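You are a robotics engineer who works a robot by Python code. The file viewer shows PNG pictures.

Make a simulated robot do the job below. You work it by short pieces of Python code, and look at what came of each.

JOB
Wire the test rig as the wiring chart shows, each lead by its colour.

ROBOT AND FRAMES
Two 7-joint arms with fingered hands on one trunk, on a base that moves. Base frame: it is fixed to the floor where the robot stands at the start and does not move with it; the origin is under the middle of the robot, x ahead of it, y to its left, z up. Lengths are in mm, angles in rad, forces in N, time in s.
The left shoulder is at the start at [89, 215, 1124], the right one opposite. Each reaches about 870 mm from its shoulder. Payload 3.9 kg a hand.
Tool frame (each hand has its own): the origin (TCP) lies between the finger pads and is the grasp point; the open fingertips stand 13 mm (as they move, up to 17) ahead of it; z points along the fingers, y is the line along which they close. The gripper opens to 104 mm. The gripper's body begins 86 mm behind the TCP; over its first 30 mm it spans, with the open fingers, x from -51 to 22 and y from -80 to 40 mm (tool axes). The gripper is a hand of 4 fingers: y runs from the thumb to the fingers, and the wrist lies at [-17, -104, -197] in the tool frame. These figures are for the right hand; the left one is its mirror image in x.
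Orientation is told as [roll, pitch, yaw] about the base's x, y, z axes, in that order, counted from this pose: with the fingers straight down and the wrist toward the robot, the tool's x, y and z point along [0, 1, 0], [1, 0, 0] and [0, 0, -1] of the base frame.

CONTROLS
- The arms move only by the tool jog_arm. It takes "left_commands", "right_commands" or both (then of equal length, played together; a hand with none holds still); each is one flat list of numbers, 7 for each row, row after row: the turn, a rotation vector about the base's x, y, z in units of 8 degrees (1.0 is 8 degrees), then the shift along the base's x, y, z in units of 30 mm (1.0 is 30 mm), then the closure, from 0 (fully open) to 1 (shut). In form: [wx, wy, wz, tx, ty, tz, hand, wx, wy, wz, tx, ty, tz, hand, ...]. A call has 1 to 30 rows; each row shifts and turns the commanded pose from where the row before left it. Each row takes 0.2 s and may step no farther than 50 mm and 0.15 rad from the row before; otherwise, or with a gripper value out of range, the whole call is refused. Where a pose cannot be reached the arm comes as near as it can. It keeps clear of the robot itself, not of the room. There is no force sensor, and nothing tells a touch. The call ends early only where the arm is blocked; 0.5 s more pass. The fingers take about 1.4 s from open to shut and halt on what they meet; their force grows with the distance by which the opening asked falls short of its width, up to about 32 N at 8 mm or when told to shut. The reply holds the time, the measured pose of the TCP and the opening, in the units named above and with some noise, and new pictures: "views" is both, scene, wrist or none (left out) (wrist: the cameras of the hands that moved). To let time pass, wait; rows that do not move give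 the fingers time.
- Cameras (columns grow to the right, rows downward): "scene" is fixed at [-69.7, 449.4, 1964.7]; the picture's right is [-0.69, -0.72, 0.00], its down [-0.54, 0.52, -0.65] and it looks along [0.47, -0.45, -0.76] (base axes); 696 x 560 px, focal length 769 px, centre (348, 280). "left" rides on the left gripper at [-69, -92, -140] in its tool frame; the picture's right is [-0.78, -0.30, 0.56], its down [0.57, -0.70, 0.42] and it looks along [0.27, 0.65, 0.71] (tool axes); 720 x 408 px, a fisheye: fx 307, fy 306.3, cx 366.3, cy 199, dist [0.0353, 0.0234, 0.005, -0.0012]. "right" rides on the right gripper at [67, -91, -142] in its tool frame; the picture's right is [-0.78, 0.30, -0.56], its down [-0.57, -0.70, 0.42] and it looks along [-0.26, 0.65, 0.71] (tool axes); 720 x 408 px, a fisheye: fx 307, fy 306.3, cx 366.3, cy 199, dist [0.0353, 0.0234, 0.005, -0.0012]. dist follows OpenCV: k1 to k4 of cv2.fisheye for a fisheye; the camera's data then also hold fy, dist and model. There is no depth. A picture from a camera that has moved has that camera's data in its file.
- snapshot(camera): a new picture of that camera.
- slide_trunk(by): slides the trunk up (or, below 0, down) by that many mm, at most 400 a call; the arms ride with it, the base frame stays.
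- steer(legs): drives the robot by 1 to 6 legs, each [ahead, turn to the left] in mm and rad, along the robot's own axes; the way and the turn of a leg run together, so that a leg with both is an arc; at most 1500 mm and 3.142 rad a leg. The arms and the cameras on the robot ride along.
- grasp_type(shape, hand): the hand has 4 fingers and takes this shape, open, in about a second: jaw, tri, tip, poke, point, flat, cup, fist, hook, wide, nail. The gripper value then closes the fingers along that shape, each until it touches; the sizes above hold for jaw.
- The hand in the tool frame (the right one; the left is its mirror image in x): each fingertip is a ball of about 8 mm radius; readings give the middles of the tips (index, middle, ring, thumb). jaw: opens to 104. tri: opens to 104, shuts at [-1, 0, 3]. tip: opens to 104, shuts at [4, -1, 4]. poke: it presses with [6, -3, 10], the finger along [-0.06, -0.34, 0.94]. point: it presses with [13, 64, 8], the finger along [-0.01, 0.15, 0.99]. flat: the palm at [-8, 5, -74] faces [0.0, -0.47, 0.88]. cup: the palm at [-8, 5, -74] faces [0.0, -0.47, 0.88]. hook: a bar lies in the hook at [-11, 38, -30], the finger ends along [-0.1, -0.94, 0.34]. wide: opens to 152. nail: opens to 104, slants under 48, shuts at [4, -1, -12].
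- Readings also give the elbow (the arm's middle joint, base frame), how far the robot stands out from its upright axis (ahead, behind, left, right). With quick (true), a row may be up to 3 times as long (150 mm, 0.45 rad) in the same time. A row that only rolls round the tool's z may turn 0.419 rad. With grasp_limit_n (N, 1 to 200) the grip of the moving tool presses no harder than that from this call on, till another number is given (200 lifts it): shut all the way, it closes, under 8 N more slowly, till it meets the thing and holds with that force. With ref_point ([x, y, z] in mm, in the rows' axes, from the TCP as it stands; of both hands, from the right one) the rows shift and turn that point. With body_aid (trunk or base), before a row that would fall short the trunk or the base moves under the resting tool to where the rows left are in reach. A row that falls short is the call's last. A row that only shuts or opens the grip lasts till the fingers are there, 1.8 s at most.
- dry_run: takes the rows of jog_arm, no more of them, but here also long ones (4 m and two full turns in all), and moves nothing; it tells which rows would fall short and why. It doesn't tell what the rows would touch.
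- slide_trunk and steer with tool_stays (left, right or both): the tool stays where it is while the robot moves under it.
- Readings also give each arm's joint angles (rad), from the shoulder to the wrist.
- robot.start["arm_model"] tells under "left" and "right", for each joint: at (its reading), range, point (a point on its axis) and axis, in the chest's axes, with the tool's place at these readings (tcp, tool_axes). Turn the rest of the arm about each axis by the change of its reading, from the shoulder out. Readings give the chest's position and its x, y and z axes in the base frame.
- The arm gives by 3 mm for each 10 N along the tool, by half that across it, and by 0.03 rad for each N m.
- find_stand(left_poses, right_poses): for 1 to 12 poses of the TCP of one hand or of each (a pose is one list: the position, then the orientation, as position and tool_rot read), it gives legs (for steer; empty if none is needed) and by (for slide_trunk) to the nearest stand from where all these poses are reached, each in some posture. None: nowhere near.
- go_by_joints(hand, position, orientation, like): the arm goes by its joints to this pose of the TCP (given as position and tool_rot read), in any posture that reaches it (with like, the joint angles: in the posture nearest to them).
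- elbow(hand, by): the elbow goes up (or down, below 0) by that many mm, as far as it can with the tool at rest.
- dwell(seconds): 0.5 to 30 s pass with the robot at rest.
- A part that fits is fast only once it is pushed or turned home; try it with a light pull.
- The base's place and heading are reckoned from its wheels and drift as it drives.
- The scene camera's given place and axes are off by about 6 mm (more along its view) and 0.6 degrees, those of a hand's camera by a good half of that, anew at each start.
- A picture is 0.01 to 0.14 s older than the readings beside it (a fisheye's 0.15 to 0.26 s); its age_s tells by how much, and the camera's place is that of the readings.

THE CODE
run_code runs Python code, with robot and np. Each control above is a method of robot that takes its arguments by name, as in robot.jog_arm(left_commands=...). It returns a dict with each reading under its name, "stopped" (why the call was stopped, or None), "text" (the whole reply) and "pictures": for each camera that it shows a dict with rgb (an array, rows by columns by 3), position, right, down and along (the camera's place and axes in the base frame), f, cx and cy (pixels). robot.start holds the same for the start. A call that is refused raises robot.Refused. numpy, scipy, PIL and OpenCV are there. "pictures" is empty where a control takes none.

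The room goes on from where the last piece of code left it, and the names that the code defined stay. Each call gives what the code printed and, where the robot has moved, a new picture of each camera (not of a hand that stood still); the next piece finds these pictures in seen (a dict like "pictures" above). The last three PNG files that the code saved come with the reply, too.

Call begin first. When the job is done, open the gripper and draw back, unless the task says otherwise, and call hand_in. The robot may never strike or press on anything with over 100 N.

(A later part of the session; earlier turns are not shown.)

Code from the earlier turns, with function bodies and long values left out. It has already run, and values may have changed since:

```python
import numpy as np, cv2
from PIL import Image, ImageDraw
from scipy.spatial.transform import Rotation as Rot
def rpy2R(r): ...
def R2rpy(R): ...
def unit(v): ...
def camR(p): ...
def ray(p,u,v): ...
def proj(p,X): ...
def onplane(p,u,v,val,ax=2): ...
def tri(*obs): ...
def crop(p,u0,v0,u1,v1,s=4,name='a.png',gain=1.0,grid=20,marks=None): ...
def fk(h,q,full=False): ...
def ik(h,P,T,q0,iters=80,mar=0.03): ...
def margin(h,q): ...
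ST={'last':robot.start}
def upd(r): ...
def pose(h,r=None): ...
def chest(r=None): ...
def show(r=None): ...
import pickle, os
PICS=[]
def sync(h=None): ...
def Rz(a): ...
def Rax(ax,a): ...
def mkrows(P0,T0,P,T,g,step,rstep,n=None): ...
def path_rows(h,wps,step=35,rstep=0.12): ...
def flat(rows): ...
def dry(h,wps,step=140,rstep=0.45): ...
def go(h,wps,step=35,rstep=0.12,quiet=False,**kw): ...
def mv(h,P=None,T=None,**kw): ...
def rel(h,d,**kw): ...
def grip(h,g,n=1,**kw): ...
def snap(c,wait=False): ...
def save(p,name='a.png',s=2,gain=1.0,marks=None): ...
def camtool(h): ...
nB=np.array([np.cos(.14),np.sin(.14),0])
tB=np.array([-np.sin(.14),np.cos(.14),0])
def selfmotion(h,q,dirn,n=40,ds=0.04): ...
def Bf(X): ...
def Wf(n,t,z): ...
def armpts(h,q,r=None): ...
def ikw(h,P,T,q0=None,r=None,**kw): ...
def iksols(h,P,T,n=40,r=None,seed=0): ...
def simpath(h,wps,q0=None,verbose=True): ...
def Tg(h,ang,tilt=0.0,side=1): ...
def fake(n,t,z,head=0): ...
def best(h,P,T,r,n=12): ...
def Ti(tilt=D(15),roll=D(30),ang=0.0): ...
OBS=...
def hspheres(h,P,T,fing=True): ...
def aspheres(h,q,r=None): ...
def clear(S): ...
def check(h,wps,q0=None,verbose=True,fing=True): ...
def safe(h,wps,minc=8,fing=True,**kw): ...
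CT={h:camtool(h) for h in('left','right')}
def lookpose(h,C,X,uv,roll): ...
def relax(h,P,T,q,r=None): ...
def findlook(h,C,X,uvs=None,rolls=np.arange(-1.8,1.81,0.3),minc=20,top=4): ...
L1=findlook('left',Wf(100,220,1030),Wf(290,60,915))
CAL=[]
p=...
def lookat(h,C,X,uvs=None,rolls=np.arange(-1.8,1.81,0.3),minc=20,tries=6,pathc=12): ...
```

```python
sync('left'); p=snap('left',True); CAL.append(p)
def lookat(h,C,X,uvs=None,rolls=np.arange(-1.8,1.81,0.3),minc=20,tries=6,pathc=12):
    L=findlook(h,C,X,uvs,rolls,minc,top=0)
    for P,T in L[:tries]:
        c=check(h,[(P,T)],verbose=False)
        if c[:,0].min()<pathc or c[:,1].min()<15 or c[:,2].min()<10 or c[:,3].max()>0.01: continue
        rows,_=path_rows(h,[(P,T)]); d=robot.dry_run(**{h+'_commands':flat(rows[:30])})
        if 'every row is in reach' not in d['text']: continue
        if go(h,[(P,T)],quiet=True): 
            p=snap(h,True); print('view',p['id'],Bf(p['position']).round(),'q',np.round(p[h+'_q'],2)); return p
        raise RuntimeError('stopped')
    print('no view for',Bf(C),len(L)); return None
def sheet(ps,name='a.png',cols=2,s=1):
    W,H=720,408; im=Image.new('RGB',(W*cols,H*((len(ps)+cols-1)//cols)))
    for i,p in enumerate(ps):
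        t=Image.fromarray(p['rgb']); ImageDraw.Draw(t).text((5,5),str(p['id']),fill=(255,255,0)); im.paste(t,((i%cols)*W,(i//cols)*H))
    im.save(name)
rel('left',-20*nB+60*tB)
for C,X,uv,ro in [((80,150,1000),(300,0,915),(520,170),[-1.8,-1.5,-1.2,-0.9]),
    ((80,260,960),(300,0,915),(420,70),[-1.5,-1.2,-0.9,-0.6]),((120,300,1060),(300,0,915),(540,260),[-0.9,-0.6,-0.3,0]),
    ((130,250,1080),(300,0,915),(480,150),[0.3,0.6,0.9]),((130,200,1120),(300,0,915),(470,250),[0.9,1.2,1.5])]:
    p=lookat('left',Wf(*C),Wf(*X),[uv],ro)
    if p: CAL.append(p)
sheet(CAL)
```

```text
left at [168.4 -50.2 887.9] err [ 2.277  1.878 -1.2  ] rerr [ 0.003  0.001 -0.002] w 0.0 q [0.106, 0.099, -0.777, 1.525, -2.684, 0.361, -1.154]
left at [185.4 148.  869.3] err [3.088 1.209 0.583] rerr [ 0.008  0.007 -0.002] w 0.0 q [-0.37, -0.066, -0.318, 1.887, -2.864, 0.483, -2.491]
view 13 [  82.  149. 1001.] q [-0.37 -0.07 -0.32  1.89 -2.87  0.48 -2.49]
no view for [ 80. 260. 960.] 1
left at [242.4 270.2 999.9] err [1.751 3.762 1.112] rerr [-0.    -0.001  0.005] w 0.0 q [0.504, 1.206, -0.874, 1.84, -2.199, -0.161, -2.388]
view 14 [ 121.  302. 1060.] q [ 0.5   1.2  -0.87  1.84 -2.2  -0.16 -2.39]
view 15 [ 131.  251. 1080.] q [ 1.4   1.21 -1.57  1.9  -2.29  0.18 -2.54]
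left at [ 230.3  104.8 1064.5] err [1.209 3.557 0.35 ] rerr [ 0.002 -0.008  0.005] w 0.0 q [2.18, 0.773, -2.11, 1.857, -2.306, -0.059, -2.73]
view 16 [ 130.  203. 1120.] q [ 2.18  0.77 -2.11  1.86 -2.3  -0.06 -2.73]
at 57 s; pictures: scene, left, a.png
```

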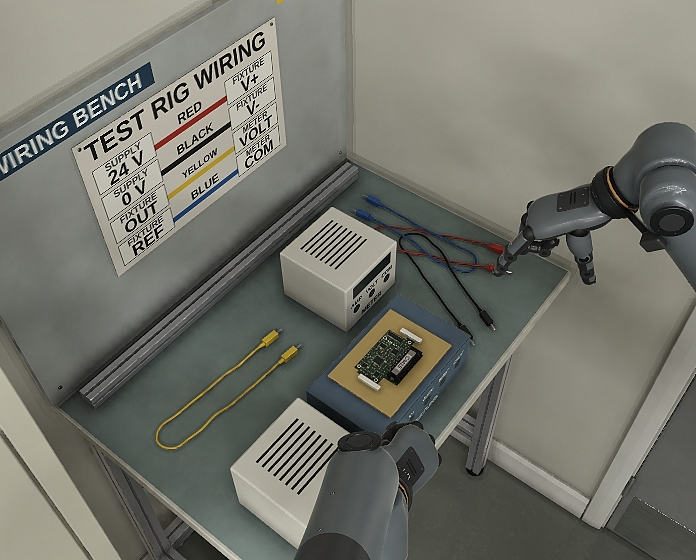

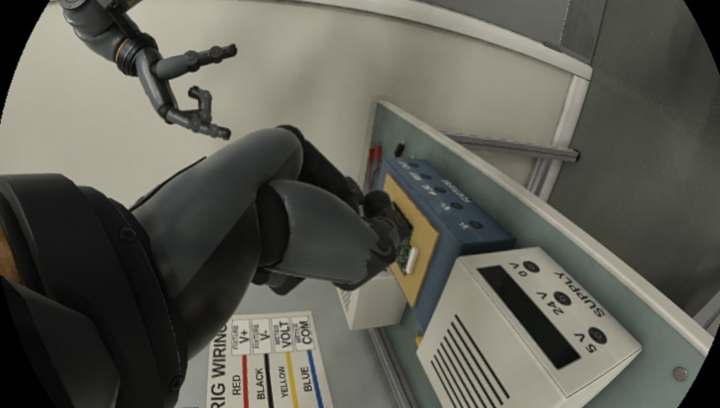

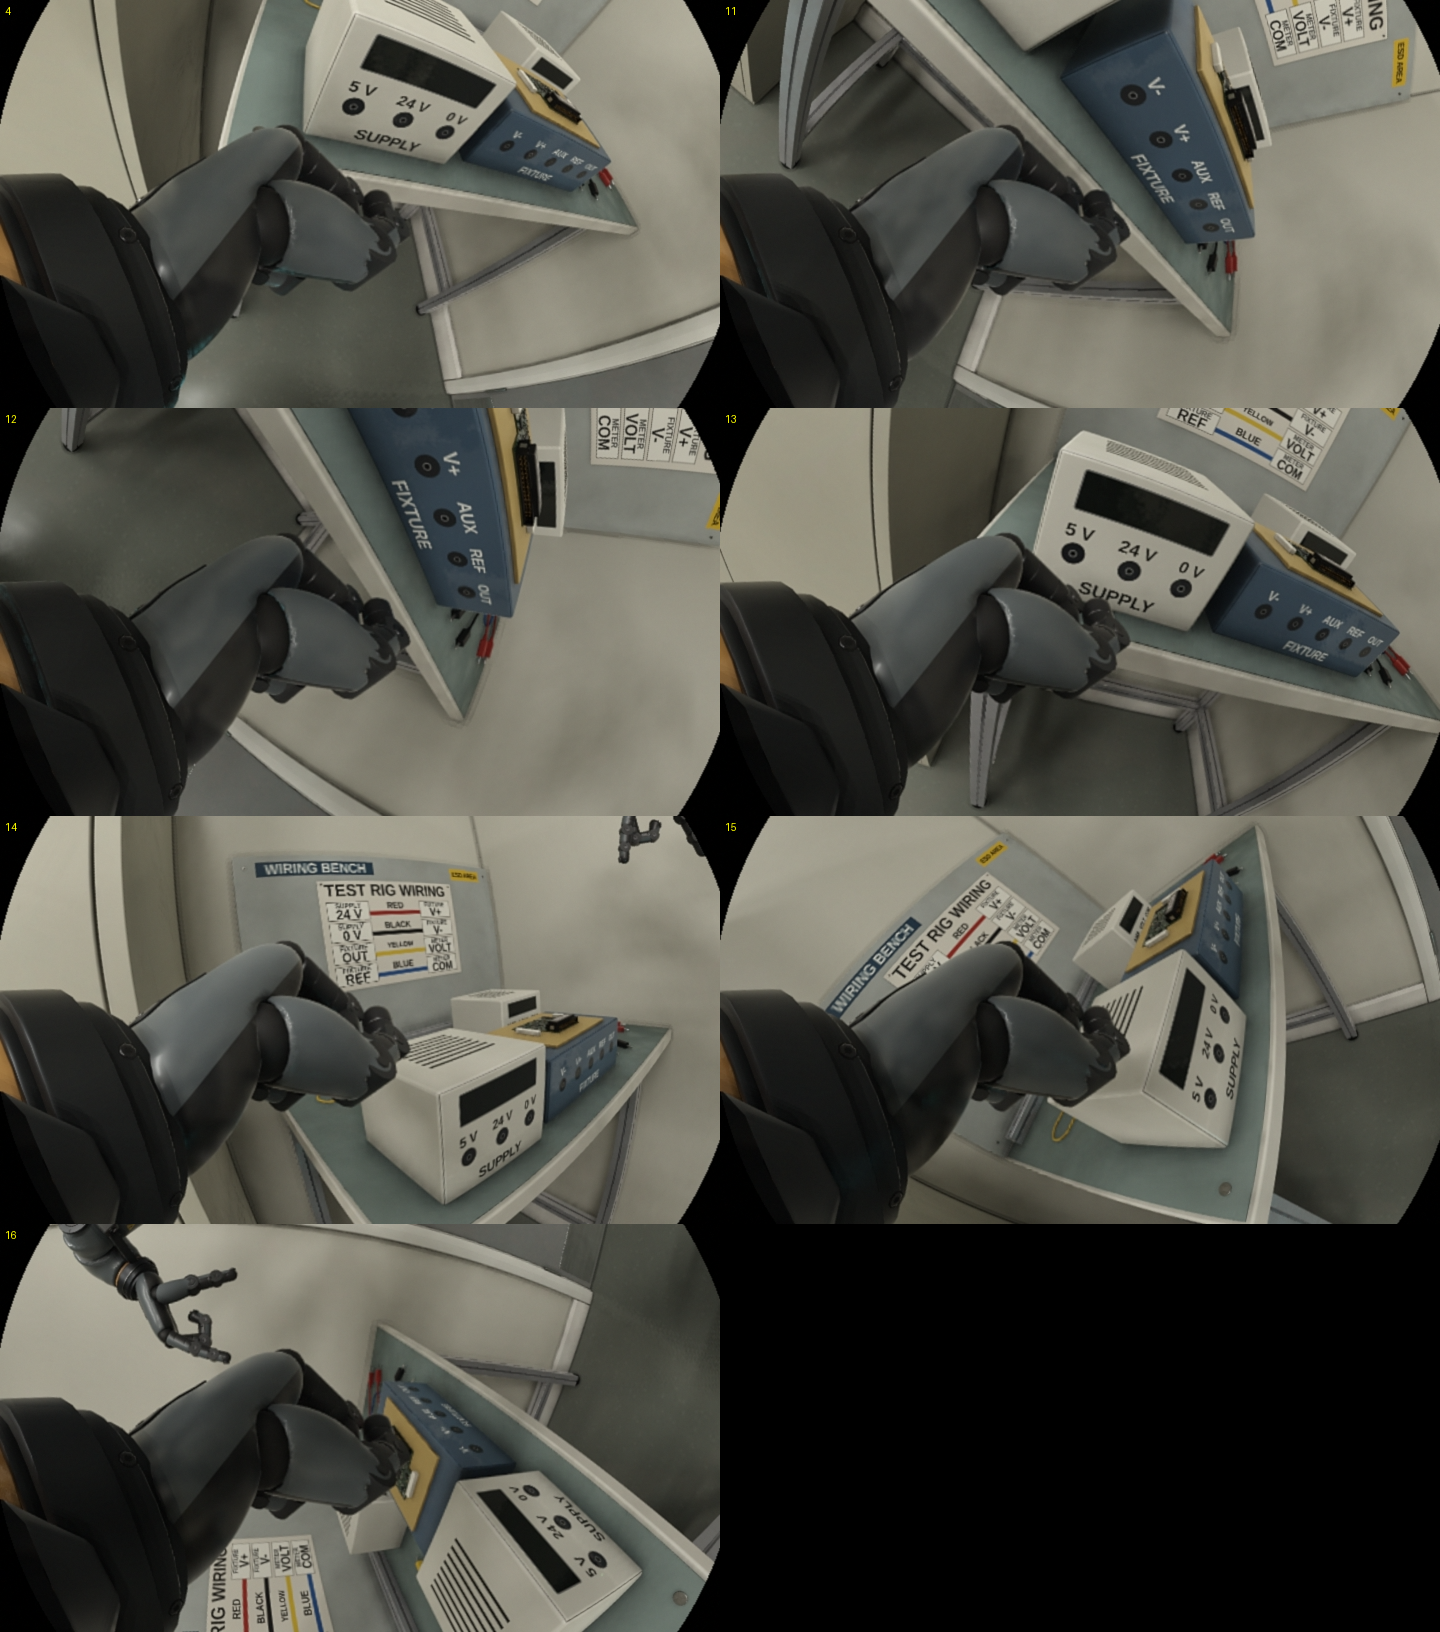

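```python
p=lookat('left',Wf(100,340,1080),Wf(300,0,915),[(500,200)],[-0.6,-0.3,0,0.3]); 
if p: CAL.append(p)
grip('right',0.6)
CALR=[]
for C,X,uv,ro in [((130,-200,1080),(300,-100,915),(240,170),np.arange(-1.2,1.3,.3)),((130,-120,1040),(300,-50,915),(220,150),np.arange(-1.2,1.3,.3)),
    ((120,-250,1020),(300,-100,915),(250,110),[0.6,0.9,1.2,1.5]),((110,-50,1030),(300,30,915),(230,130),np.arange(-1.2,1.9,.3)),
    ((140,-150,1100),(300,-60,915),(220,240),[-1.5,-1.2,-0.9,-0.6]),((200,-330,1050),(330,-130,915),(200,200),np.arange(-1.2,1.3,.3)),
    ((330,-330,1060),(510,-270,915),(260,150),np.arange(-1.2,1.3,.3)),((350,-250,1100),(510,-270,915),(240,200),np.arange(-1.2,1.3,.3))]:
    p=lookat('right',Wf(*C),Wf(*X),[uv],ro,minc=25,pathc=20)
    if p: CALR.append(p)
sheet(CALR)
```

```text
view 17 [ 101.  341. 1081.] q [ 1.51  1.44 -1.93  1.92 -2.06 -0.39 -2.56]
right grip 0.6 w 41.3 tips [[9.6, 27.9, -11.9], [-11.5, -3.5, -44.9], [-30.2, -6.8, -53.8], [-0.2, -29.3, -12.8]]
view 18 [ 129. -199. 1079.] q [-0.14  0.51  0.26  2.03  0.88 -1.17  0.28]
view 19 [ 129. -119. 1039.] q [-0.1   0.62 -0.07  2.13  0.45 -0.81 -0.19]
view 20 [ 121. -247. 1020.] q [-0.22  0.33  0.37  1.89  1.27 -1.37  0.66]
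view 21 [ 109.  -48. 1031.] q [-0.26  0.26 -0.12  2.18  0.25 -0.93  0.45]
view 22 [ 138. -150. 1100.] q [ 0.07  0.97 -0.04  2.11  1.2  -0.83 -0.57]
right at [ 388.4 -208.9  992.8] err [-2.945 -0.854  1.358] rerr [ 0.003 -0.003 -0.002] w 41.8 q [0.363, 0.86, 0.166, 1.218, 1.897, -1.192, -1.23]
view 23 [ 196. -329. 1050.] q [ 0.36  0.86  0.17  1.22  1.9  -1.19 -1.23]
view 24 [ 328. -329. 1060.] q [ 0.78  0.83 -0.25  0.96  1.24 -0.79 -1.56]
view 25 [ 349. -250. 1098.] q [ 0.88  0.76 -0.38  0.98  0.84 -0.89 -0.91]
at 84 s; pictures: scene, right, left, a.png
```

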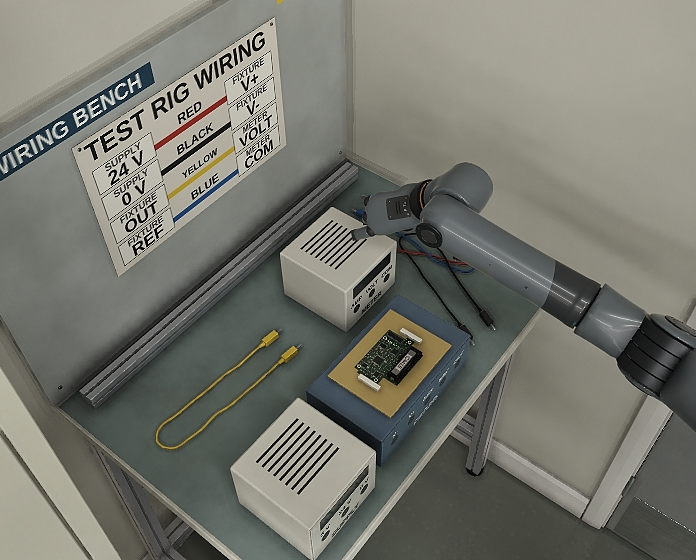

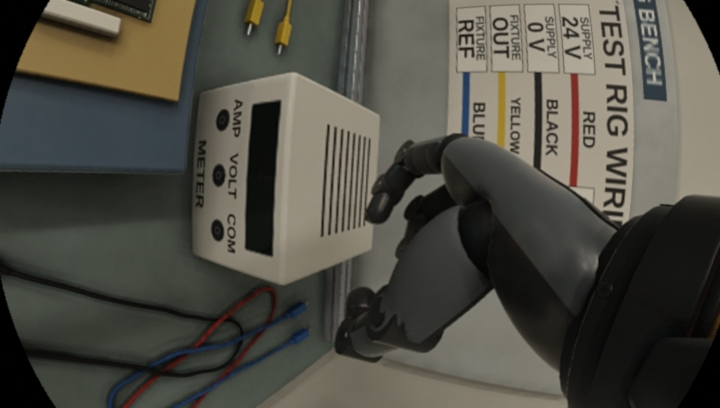

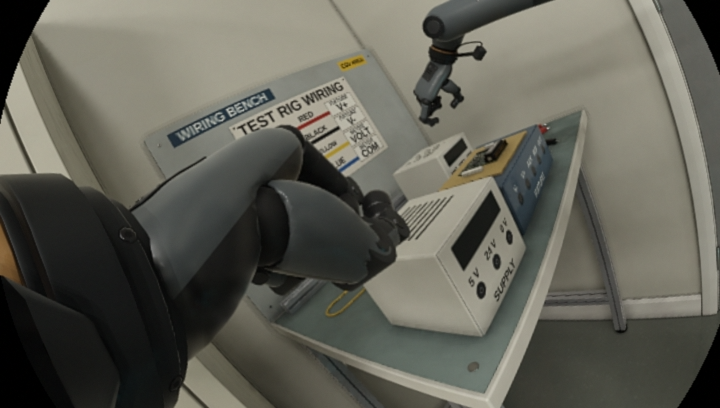

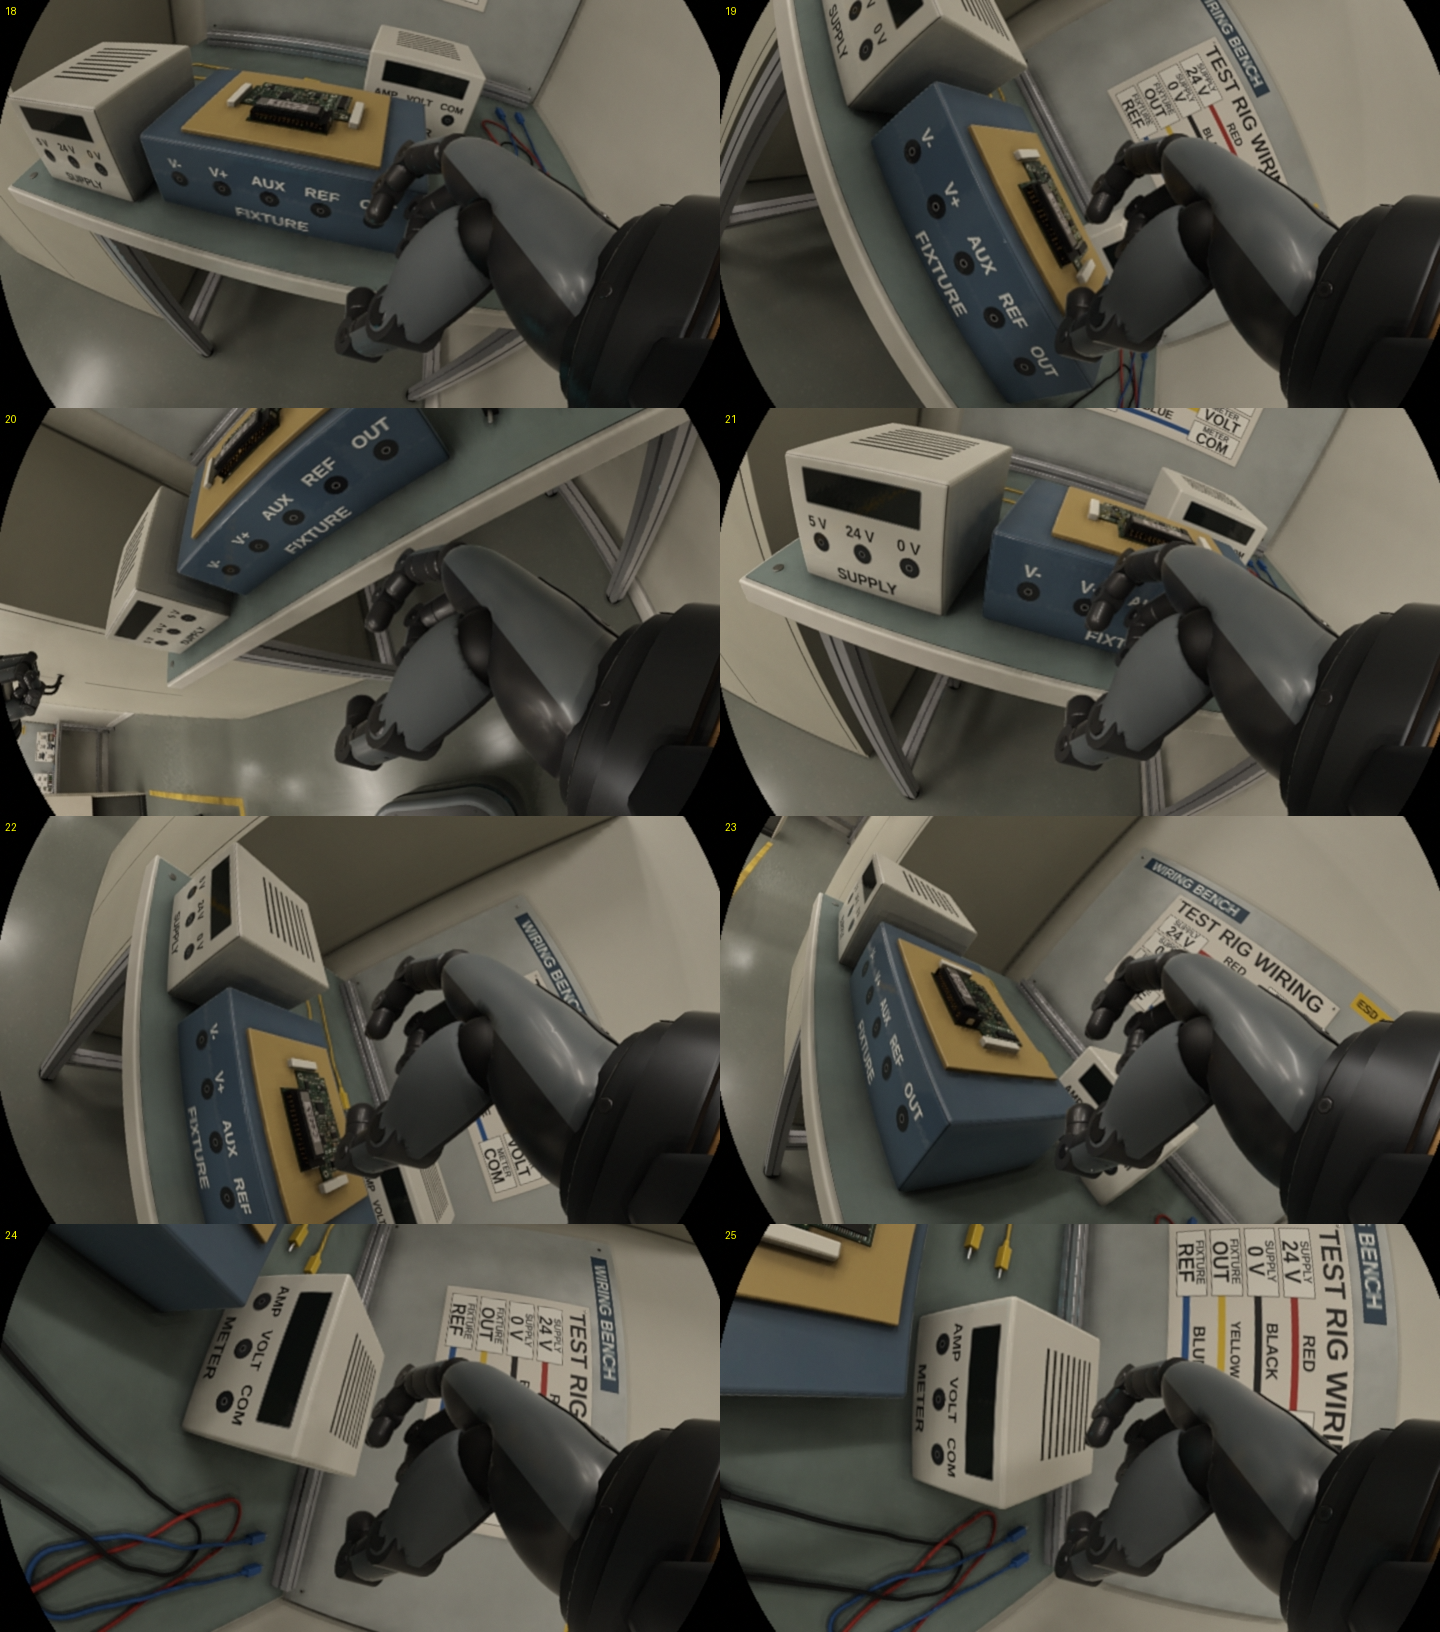

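```python
Q=PICS
SK={}
SK['5V']=tri((Q[4],353,106),(Q[13],353,145),(Q[21],102,134),(Q[14],469,341))
SK['24V']=tri((Q[4],403,120),(Q[13],409,163),(Q[21],142,145),(Q[14],502,319))
SK['0V']=tri((Q[4],445,132),(Q[13],461,180),(Q[21],190,159),(Q[14],530,301))
SK['V-']=tri((Q[11],413,95),(Q[19],192,151),(Q[18],179,177),(Q[21],308,183))
SK['V+']=tri((Q[11],440,139),(Q[19],216,206),(Q[18],222,188),(Q[20],258,138))
SK['AUX']=tri((Q[11],462,175),(Q[19],244,263),(Q[18],269,199),(Q[20],294,109))
SK['REF']=tri((Q[11],479,204),(Q[19],274,317),(Q[18],320,210),(Q[20],335,77))
SK['OUT']=tri((Q[11],492,228),(Q[19],305,367),(Q[23],183,302),(Q[20],385,42))
SK['AMP']=tri((Q[24],262,77),(Q[25],223,120))
SK['VOLT']=tri((Q[24],243,124),(Q[25],218,175))
SK['COM']=tri((Q[24],225,177),(Q[25],217,230),(Q[18],447,120))
for k,v in SK.items(): print(k,Bf(v[0]),v[1])
SK={k:v[0] for k,v in SK.items()}
lib8=r'''
def rect(p,O,e1,e2,w,h,res):
    a=(np.arange(int(w/res))-(int(w/res)-1)/2)*res; b=(np.arange(int(h/res))-(int(h/res)-1)/2)*res
    A,B=np.meshgrid(a,b); X=np.array(O)+A[...,None]*np.array(e1)+B[...,None]*np.array(e2)
    uv=proj(p,X.reshape(-1,3)).reshape(len(b),len(a),2).astype(np.float32)
    return cv2.remap(p['rgb'],uv[...,0],uv[...,1],cv2.INTER_CUBIC)
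UP=np.array([0,0,1.])
def gam(im,g): return (255*(np.array(im)/255.)**(1/g)).astype(np.uint8)
'''
open('lib8.py','w').write(lib8); exec(lib8)
ALL=CAL+CALR
rows=[]
for p in ALL:
    rows.append(np.hstack([rect(p,SK[k],-tB,-UP,30,30,0.3) for k in SK]))
Image.fromarray(gam(np.vstack(rows),1.4)).save('a.png'); print([p['id'] for p in ALL])
```

```text
5V [281.808 143.529 893.911] [1.0, 2.5, 0.5, 3.1]
24V [280.719  99.795 894.894] [0.5, 2.2, 0.9, 2.6]
0V [280.305  55.733 895.043] [0.8, 2.2, 0.5, 2.8]
V- [294.983 -36.573 895.104] [3.4, 1.9, 1.5, 3.5]
V+ [294.514 -81.715 894.937] [3.6, 0.9, 2.1, 2.4]
AUX [ 294.31  -126.049  894.973] [4.2, 0.7, 2.2, 2.6]
REF [ 293.366 -169.39   895.977] [4.3, 0.6, 2.3, 2.5]
OUT [ 295.772 -215.133  894.969] [4.3, 1.1, 3.0, 4.0]
AMP [ 501.271 -208.046  897.155] [0.1, 0.1]
VOLT [ 500.847 -251.868  896.862] [0.5, 0.5]
COM [ 508.279 -295.736  887.681] [2.8, 1.8, 2.0]
[4, 11, 12, 13, 14, 15, 16, 17, 18, 19, 20, 21, 22, 23, 24, 25]
at 84 s; pictures: a.png
```

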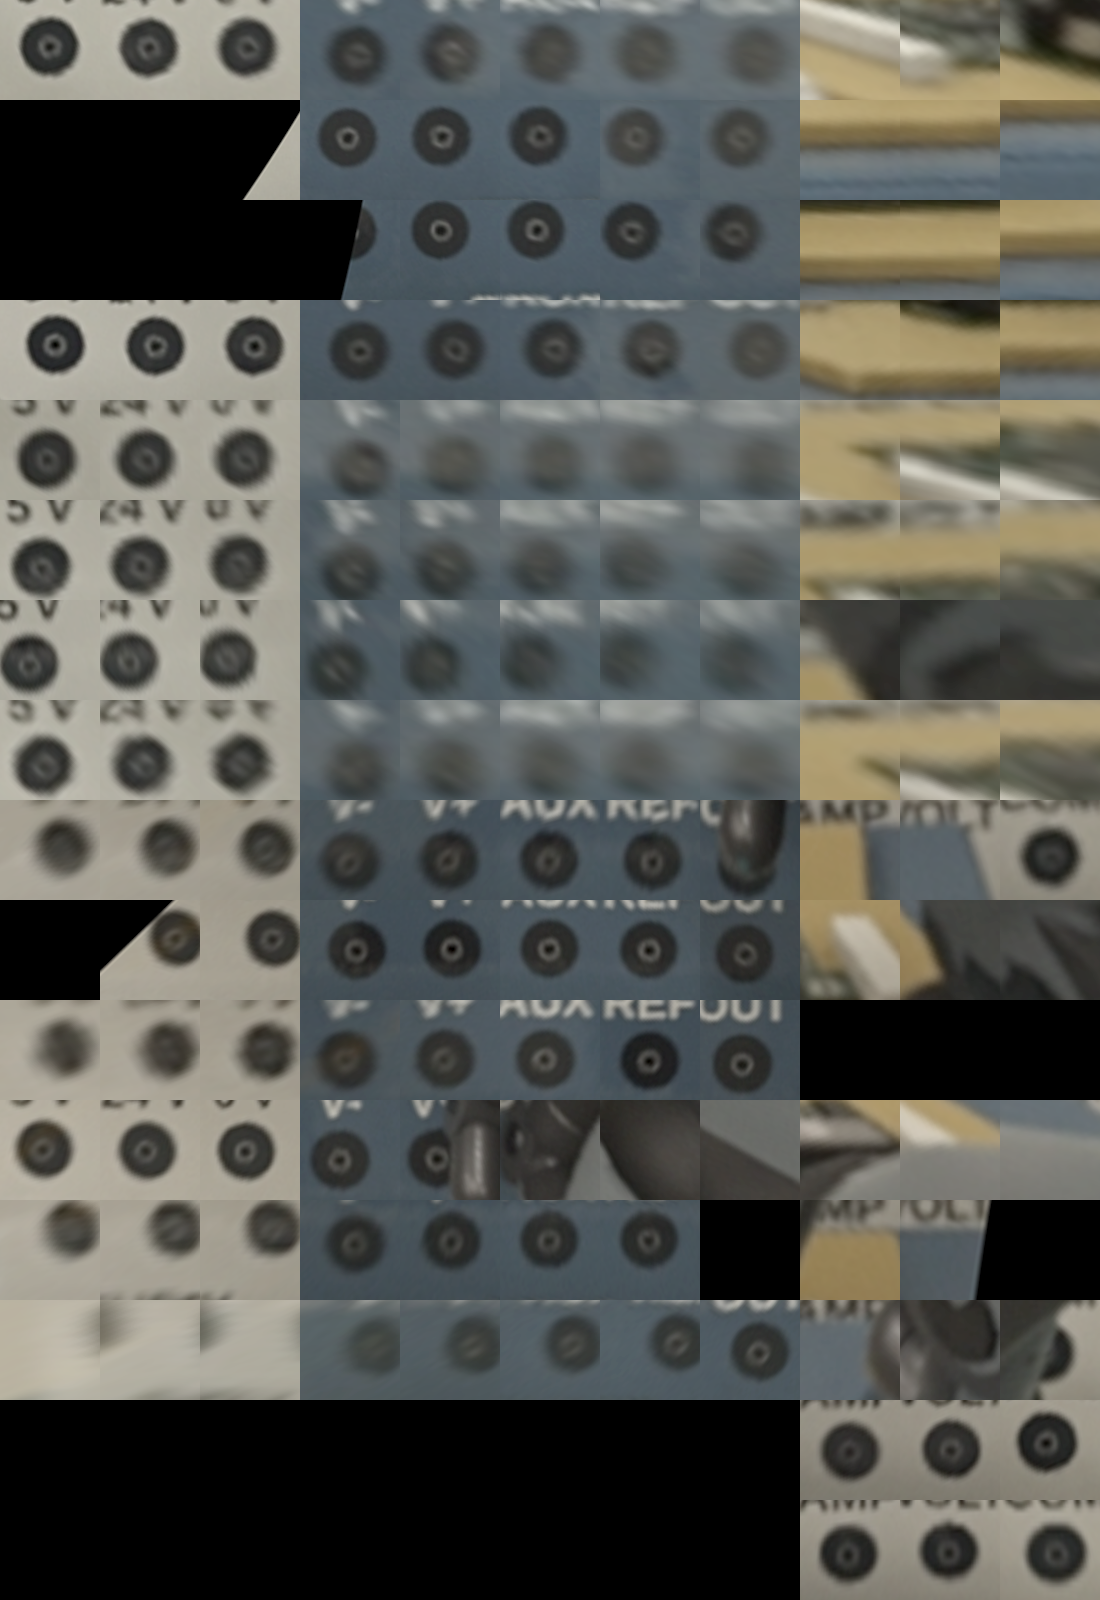

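```python
lib9=r'''
from scipy.optimize import least_squares
from scipy.ndimage import gaussian_filter
def finddisc(p,X,blue=False,search=8,res=0.25,R=8.7):
    W=2*(12+search); im=rect(p,X,-tB,-UP,W,W,res).astype(np.float32)
    if (im.sum(2)==0).mean()>0.15: return None
    g=im[...,2]-0.75*im[...,0] if blue else im.mean(2)
    n=int(24/res); a=(np.arange(n)-(n-1)/2)*res; rr=np.hypot(*np.meshgrid(a,a))
    tm=gaussian_filter((rr>R).astype(np.float32),0.8/res); mask=((rr>4.5)&(rr<11.5)).astype(np.float32)
    c=np.nan_to_num(cv2.matchTemplate(g,tm,cv2.TM_CCOEFF_NORMED,mask=mask),posinf=0,neginf=0)
    j,i=np.unravel_index(c.argmax(),c.shape)
    if i in(0,c.shape[1]-1) or j in(0,c.shape[0]-1): return None
    di=0.5*(c[j,i-1]-c[j,i+1])/(c[j,i-1]-2*c[j,i]+c[j,i+1]); dj=0.5*(c[j-1,i]-c[j+1,i])/(c[j-1,i]-2*c[j,i]+c[j+1,i])
    Y=np.array(X)-tB*(i+di-(c.shape[1]-1)/2)*res-UP*(j+dj-(c.shape[0]-1)/2)*res
    return proj(p,Y),float(c.max()),Y
HE={'left':np.zeros(6),'right':np.zeros(6),'scene':np.zeros(6)}
def cor(p,he=None):
    if 'raw' in p: p=p['raw']
    he=HE[p['cam']] if he is None else he; R=camR(p); q=dict(p); q['raw']=p
    q['position']=np.array(p['position'])+R@he[:3]; R=R@Rot.from_rotvec(he[3:]).as_matrix()
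    q['right'],q['down'],q['along']=R.T; return q
'''
open('lib9.py','w').write(lib9); exec(lib9)
FIX=['V-','V+','AUX','REF','OUT']
def detect(ps,search=9,thr=0.93):
    ob=[]
    for p in ps:
        for k in SK:
            if k in('AMP','VOLT','COM') and p['id'] not in (18,24,25): continue
            d=finddisc(cor(p),SK[k],k in FIX,search)
            if d and d[1]>thr: ob.append((p,k,d[0]))
    return ob
ob=detect(ALL); print(len(ob))
def ba(ob,extra=[],pts=None):
    pts=dict(SK) if pts is None else pts; ks=list(pts)
    x0=np.r_[HE['left'],HE['right'],np.concatenate([pts[k] for k in ks])]
    ids={}
    for p,k,uv in ob: ids.setdefault(p['id'],[p,[],[]]); ids[p['id']][1].append(ks.index(k)); ids[p['id']][2].append(uv)
    def f(x):
        X=x[12:].reshape(-1,3); r=[]
        for p,ii,uv in ids.values():
            r.append((np.atleast_2d(proj(cor(p,x[:6] if p['cam']=='left' else x[6:12]),X[ii]))-np.array(uv)).ravel())
        r+= [x[:3]/4*.4,x[3:6]/.007*.4,x[6:9]/4*.4,x[9:12]/.007*.4,(x[12:]-x0[12:])*1e-3]
        return np.concatenate(r)
    s_=least_squares(f,x0,loss='soft_l1',f_scale=0.7,x_scale=np.r_[[1]*3,[.003]*3,[1]*3,[.003]*3,[1]*(len(x0)-12)])
    x=s_.x; X=x[12:].reshape(-1,3)
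    for p,ii,uv in ids.values():
        e=np.atleast_2d(proj(cor(p,x[:6] if p['cam']=='left' else x[6:12]),X[ii]))-np.array(uv); print(p['id'],p['cam'],len(ii),'mean',e.mean(0),'sd',e.std(0))
    return x[:6],x[6:12],dict(zip(ks,X))
HE['left'],HE['right'],SK=ba(ob)
ob=detect(ALL,5); print(len(ob)); HE['left'],HE['right'],SK=ba(ob)
print({k:v*[1,1,1,1000,1000,1000] for k,v in HE.items()})
for k in SK: print(k,Bf(SK[k]))
```

```text
92
4 left 8 mean [ 0.626 -0.784] sd [0.188 0.445]
11 left 5 mean [0.03  0.418] sd [0.216 0.187]
12 left 4 mean [-0.645  0.47 ] sd [0.054 0.15 ]
13 left 8 mean [-0.966 -0.327] sd [0.164 0.209]
14 left 6 mean [ 0.094 -0.562] sd [0.387 0.207]
15 left 6 mean [0.393 0.222] sd [0.104 0.132]
16 left 7 mean [0.091 0.761] sd [0.066 0.102]
17 left 4 mean [-0.03   0.089] sd [0.136 0.141]
18 right 8 mean [ 0.138 -0.737] sd [0.215 0.371]
19 right 6 mean [-0.577  0.11 ] sd [0.537 0.25 ]
20 right 8 mean [-0.004  0.278] sd [0.054 0.196]
21 right 4 mean [2.321 1.61 ] sd [0.227 0.085]
22 right 7 mean [-0.934  0.281] sd [0.257 0.092]
23 right 5 mean [ 0.766 -1.153] sd [0.365 0.326]
24 right 3 mean [-0.235  0.008] sd [0.27  0.087]
25 right 3 mean [ 0.075 -0.147] sd [0.024 0.257]
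93
4 left 8 mean [ 0.622 -0.803] sd [0.189 0.462]
11 left 5 mean [0.031 0.427] sd [0.223 0.187]
12 left 4 mean [-0.656  0.477] sd [0.064 0.149]
13 left 8 mean [-0.953 -0.344] sd [0.169 0.222]
14 left 6 mean [ 0.095 -0.582] sd [0.377 0.21 ]
15 left 6 mean [0.384 0.232] sd [0.094 0.14 ]
16 left 7 mean [0.103 0.779] sd [0.06  0.112]
17 left 4 mean [-0.047  0.095] sd [0.125 0.141]
18 right 8 mean [ 0.163 -0.709] sd [0.18  0.389]
19 right 6 mean [-0.57   0.089] sd [0.509 0.239]
20 right 8 mean [-0.002  0.299] sd [0.06  0.231]
21 right 4 mean [2.374 1.565] sd [0.2   0.096]
22 right 7 mean [-0.926  0.342] sd [0.228 0.117]
23 right 6 mean [ 0.597 -1.038] sd [0.47  0.381]
24 right 3 mean [-0.229  0.007] sd [0.265 0.081]
25 right 3 mean [ 0.075 -0.137] sd [0.029 0.24 ]
{'left': array([-6.751,  0.744,  0.969,  2.813,  5.912, -2.255]), 'right': array([-0.426, -2.614, -2.336, -2.233,  2.768, -4.601]), 'scene': array([0., 0., 0., 0., 0., 0.])}
5V [284.889 147.777 892.016]
24V [284.789 103.028 892.096]
0V [284.754  58.184 892.288]
V- [296.754 -34.926 892.39 ]
V+ [296.95  -79.837 892.521]
AUX [ 297.105 -124.696  892.659]
REF [ 297.293 -169.587  892.674]
OUT [ 297.466 -214.415  892.702]
AMP [ 500.852 -205.604  894.698]
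VOLT [ 501.18  -249.966  894.534]
COM [ 502.822 -294.373  892.722]
at 84 s; pictures: none, as the robot has not moved
```

```python
def rview(p,O,e1,e2,w,h,res=0.3,g=1.3,tick=10,lab=None,marks=None,name=None):
    im=Image.fromarray(gam(rect(p,O,e1,e2,w,h,res),g)); d=ImageDraw.Draw(im); W,H=im.size
    c1=np.array(O)@np.array(e1); c2=np.array(O)@np.array(e2)
    for a in np.arange(np.ceil((c1-w/2)/tick)*tick,c1+w/2,tick):
        x=(a-c1)/res+W/2; big=round(a/tick)%2==0; d.line([x,0,x,8 if big else 4],fill=(255,255,0)); d.line([x,H-1,x,H-(8 if big else 4)],fill=(255,255,0))
        if big: d.text((x-8,9),'%d'%abs(a) if lab is None else '%d'%(a*lab[0]),fill=(255,255,0))
    for a in np.arange(np.ceil((c2-h/2)/tick)*tick,c2+h/2,tick):
        y=(a-c2)/res+H/2; big=round(a/tick)%2==0; d.line([0,y,8 if big else 4,y],fill=(255,255,0)); d.line([W-1,y,W-(8 if big else 4),y],fill=(255,255,0))
        if big: d.text((10,y-5),'%d'%abs(a) if lab is None else '%d'%(a*lab[1]),fill=(255,255,0))
    if marks is not None:
        for m in np.atleast_2d(marks):
            o,dd=np.array(p['position']),unit(m-np.array(p['position'])); nn=np.cross(e1,e2); m=o+dd*((np.array(O)-o)@nn)/(dd@nn)
            x=(m-O)@e1/res+W/2; y=(m-O)@e2/res+H/2; d.line([x-5,y,x+5,y],fill=(0,255,0)); d.line([x,y-5,x,y+5],fill=(0,255,0))
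    if name: im.save(name)
    return im
def stack(ims,name='a.png',ax=0):
    if ax==0:
        W=max(i.size[0] for i in ims); o=Image.new('RGB',(W,sum(i.size[1] for i in ims))); y=0
        for i in ims: o.paste(i,(0,y)); y+=i.size[1]
    else:
        H=max(i.size[1] for i in ims); o=Image.new('RGB',(sum(i.size[0] for i in ims),H)); x=0
        for i in ims: o.paste(i,(x,0)); x+=i.size[0]
    if name: o.save(name)
    return o
stack([rview(cor(Q[20]),Wf(297,-125,890),-tB,-UP,320,120,0.3,lab=(-1,-1)),
 stack([rview(cor(Q[21]),Wf(285,103,905),-tB,-UP,180,140,0.3,lab=(-1,-1)),rview(cor(Q[24]),Wf(502,-250,905),-tB,-UP,180,140,0.3,lab=(-1,-1))],None,1)])
rview(cor(Q[22]),Wf(380,-120,928),-tB,-nB,340,220,0.3,lab=(-1,-1),name='b.png')
rview(cor(Q[25]),Wf(480,-220,928),-tB,-nB,200,160,0.3,lab=(-1,-1),name='c.png')
```

```text
at 84 s; pictures: a.png, b.png, c.png
```

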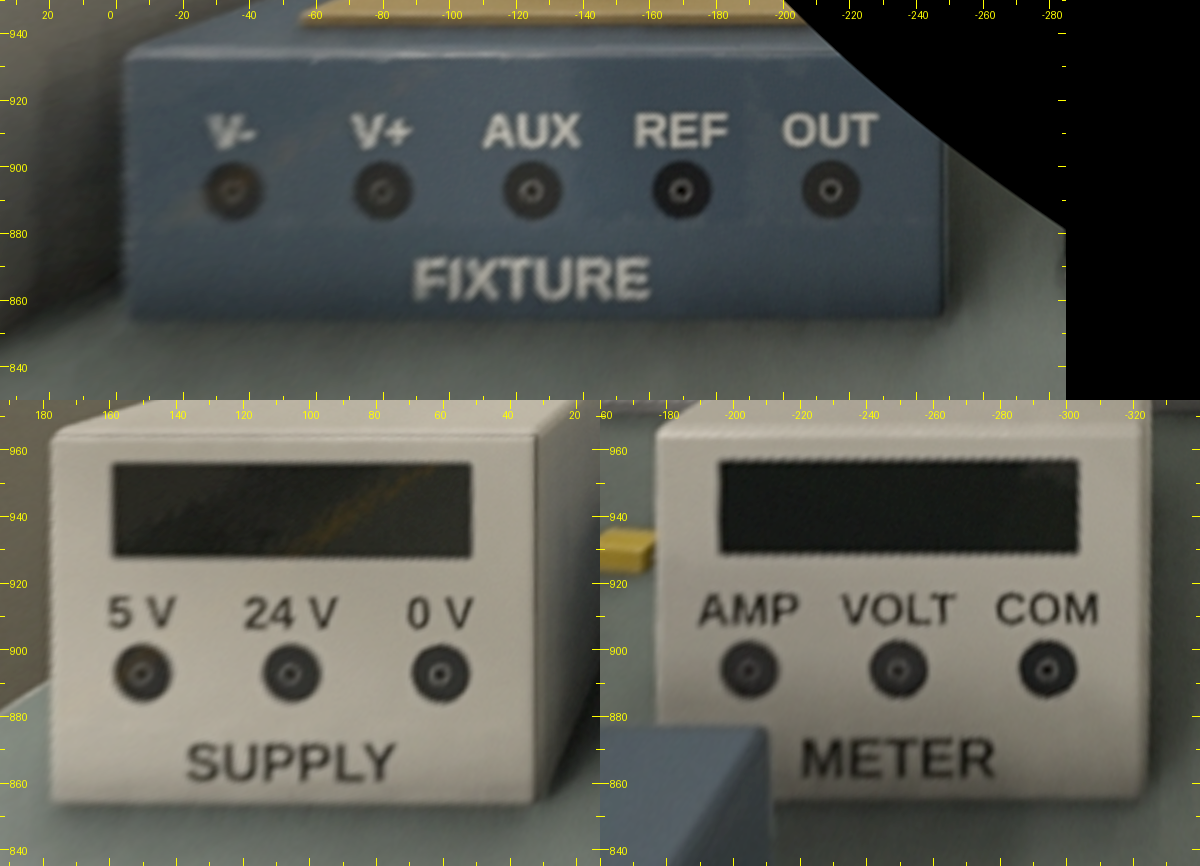

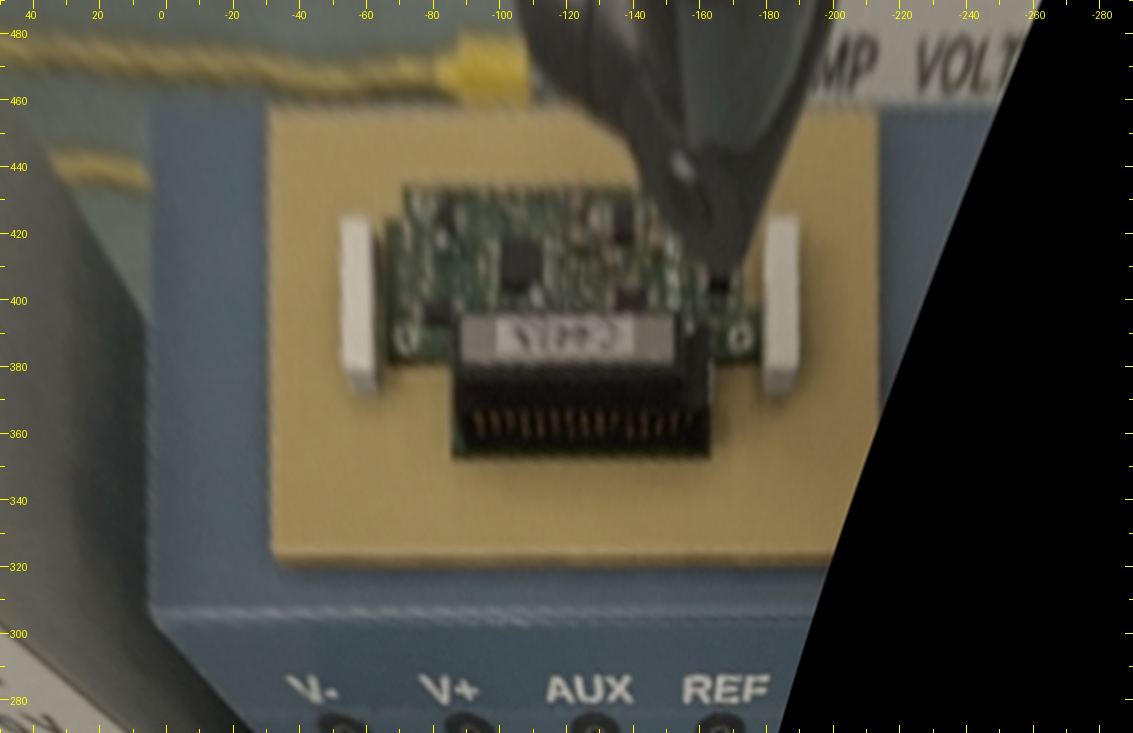

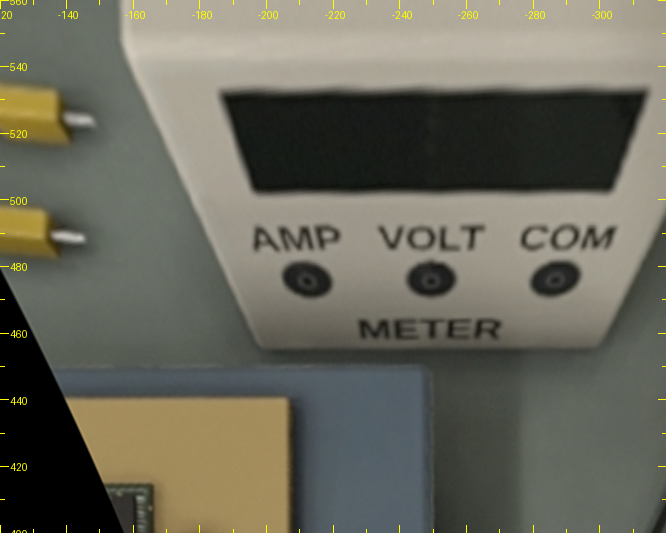

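```python
OBS.update({'bench':([243,-560,815],[790,245,854]),'fix':([297,-248,850],[448,-3,934]),'pcb':([312,-210,900],[438,-40,940]),'pcb2':([335,-190,900],[415,-60,960]),'sup':([285,31,850],[430,177,965]),'met':([502,-324,850],[648,-177,965]),
'wall':([-2000,-900,0],[2000,-568,3000]),'back':([770,-900,0],[1200,400,3000]),'rail':([715,-545,850],[770,220,895]),'cab':([362,365,0],[1200,1500,3000])})
p=lookat('right',Wf(230,-330,1040),Wf(350,-350,861),[(260,190),(230,250)],np.arange(-1.5,1.6,.3),minc=25,pathc=15)
pa=p
p=lookat('right',Wf(270,-250,1060),Wf(350,-400,861),[(260,190),(230,250)],np.arange(-1.5,1.6,.3),minc=25,pathc=15)
pb=p
for p,nm in((pa,'a.png'),(pb,'b.png')):
    if p: rview(cor(p),Wf(420,-400,861),-tB,-nB,340,360,0.3,lab=(-1,-1),name=nm)
```

```text
right at [ 423.5 -304.7  943.4] err [-3.675  0.008  2.066] rerr [ 0.005 -0.003  0.001] w 41.8 q [0.45, 1.016, -0.342, 1.398, 0.96, -0.981, -1.129]
view 26 [ 228. -330. 1040.] q [ 0.45  1.02 -0.34  1.4   0.96 -0.98 -1.13]
right at [ 421.4 -323.5  979.7] err [-1.819 -2.989  0.231] rerr [ 0.003 -0.005  0.003] w 41.8 q [0.494, 0.88, -0.318, 1.388, 0.354, -1.166, -0.236]
view 27 [ 269. -250. 1059.] q [ 0.49  0.88 -0.32  1.39  0.35 -1.17 -0.24]
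at 88 s; pictures: scene, right, a.png, b.png
```

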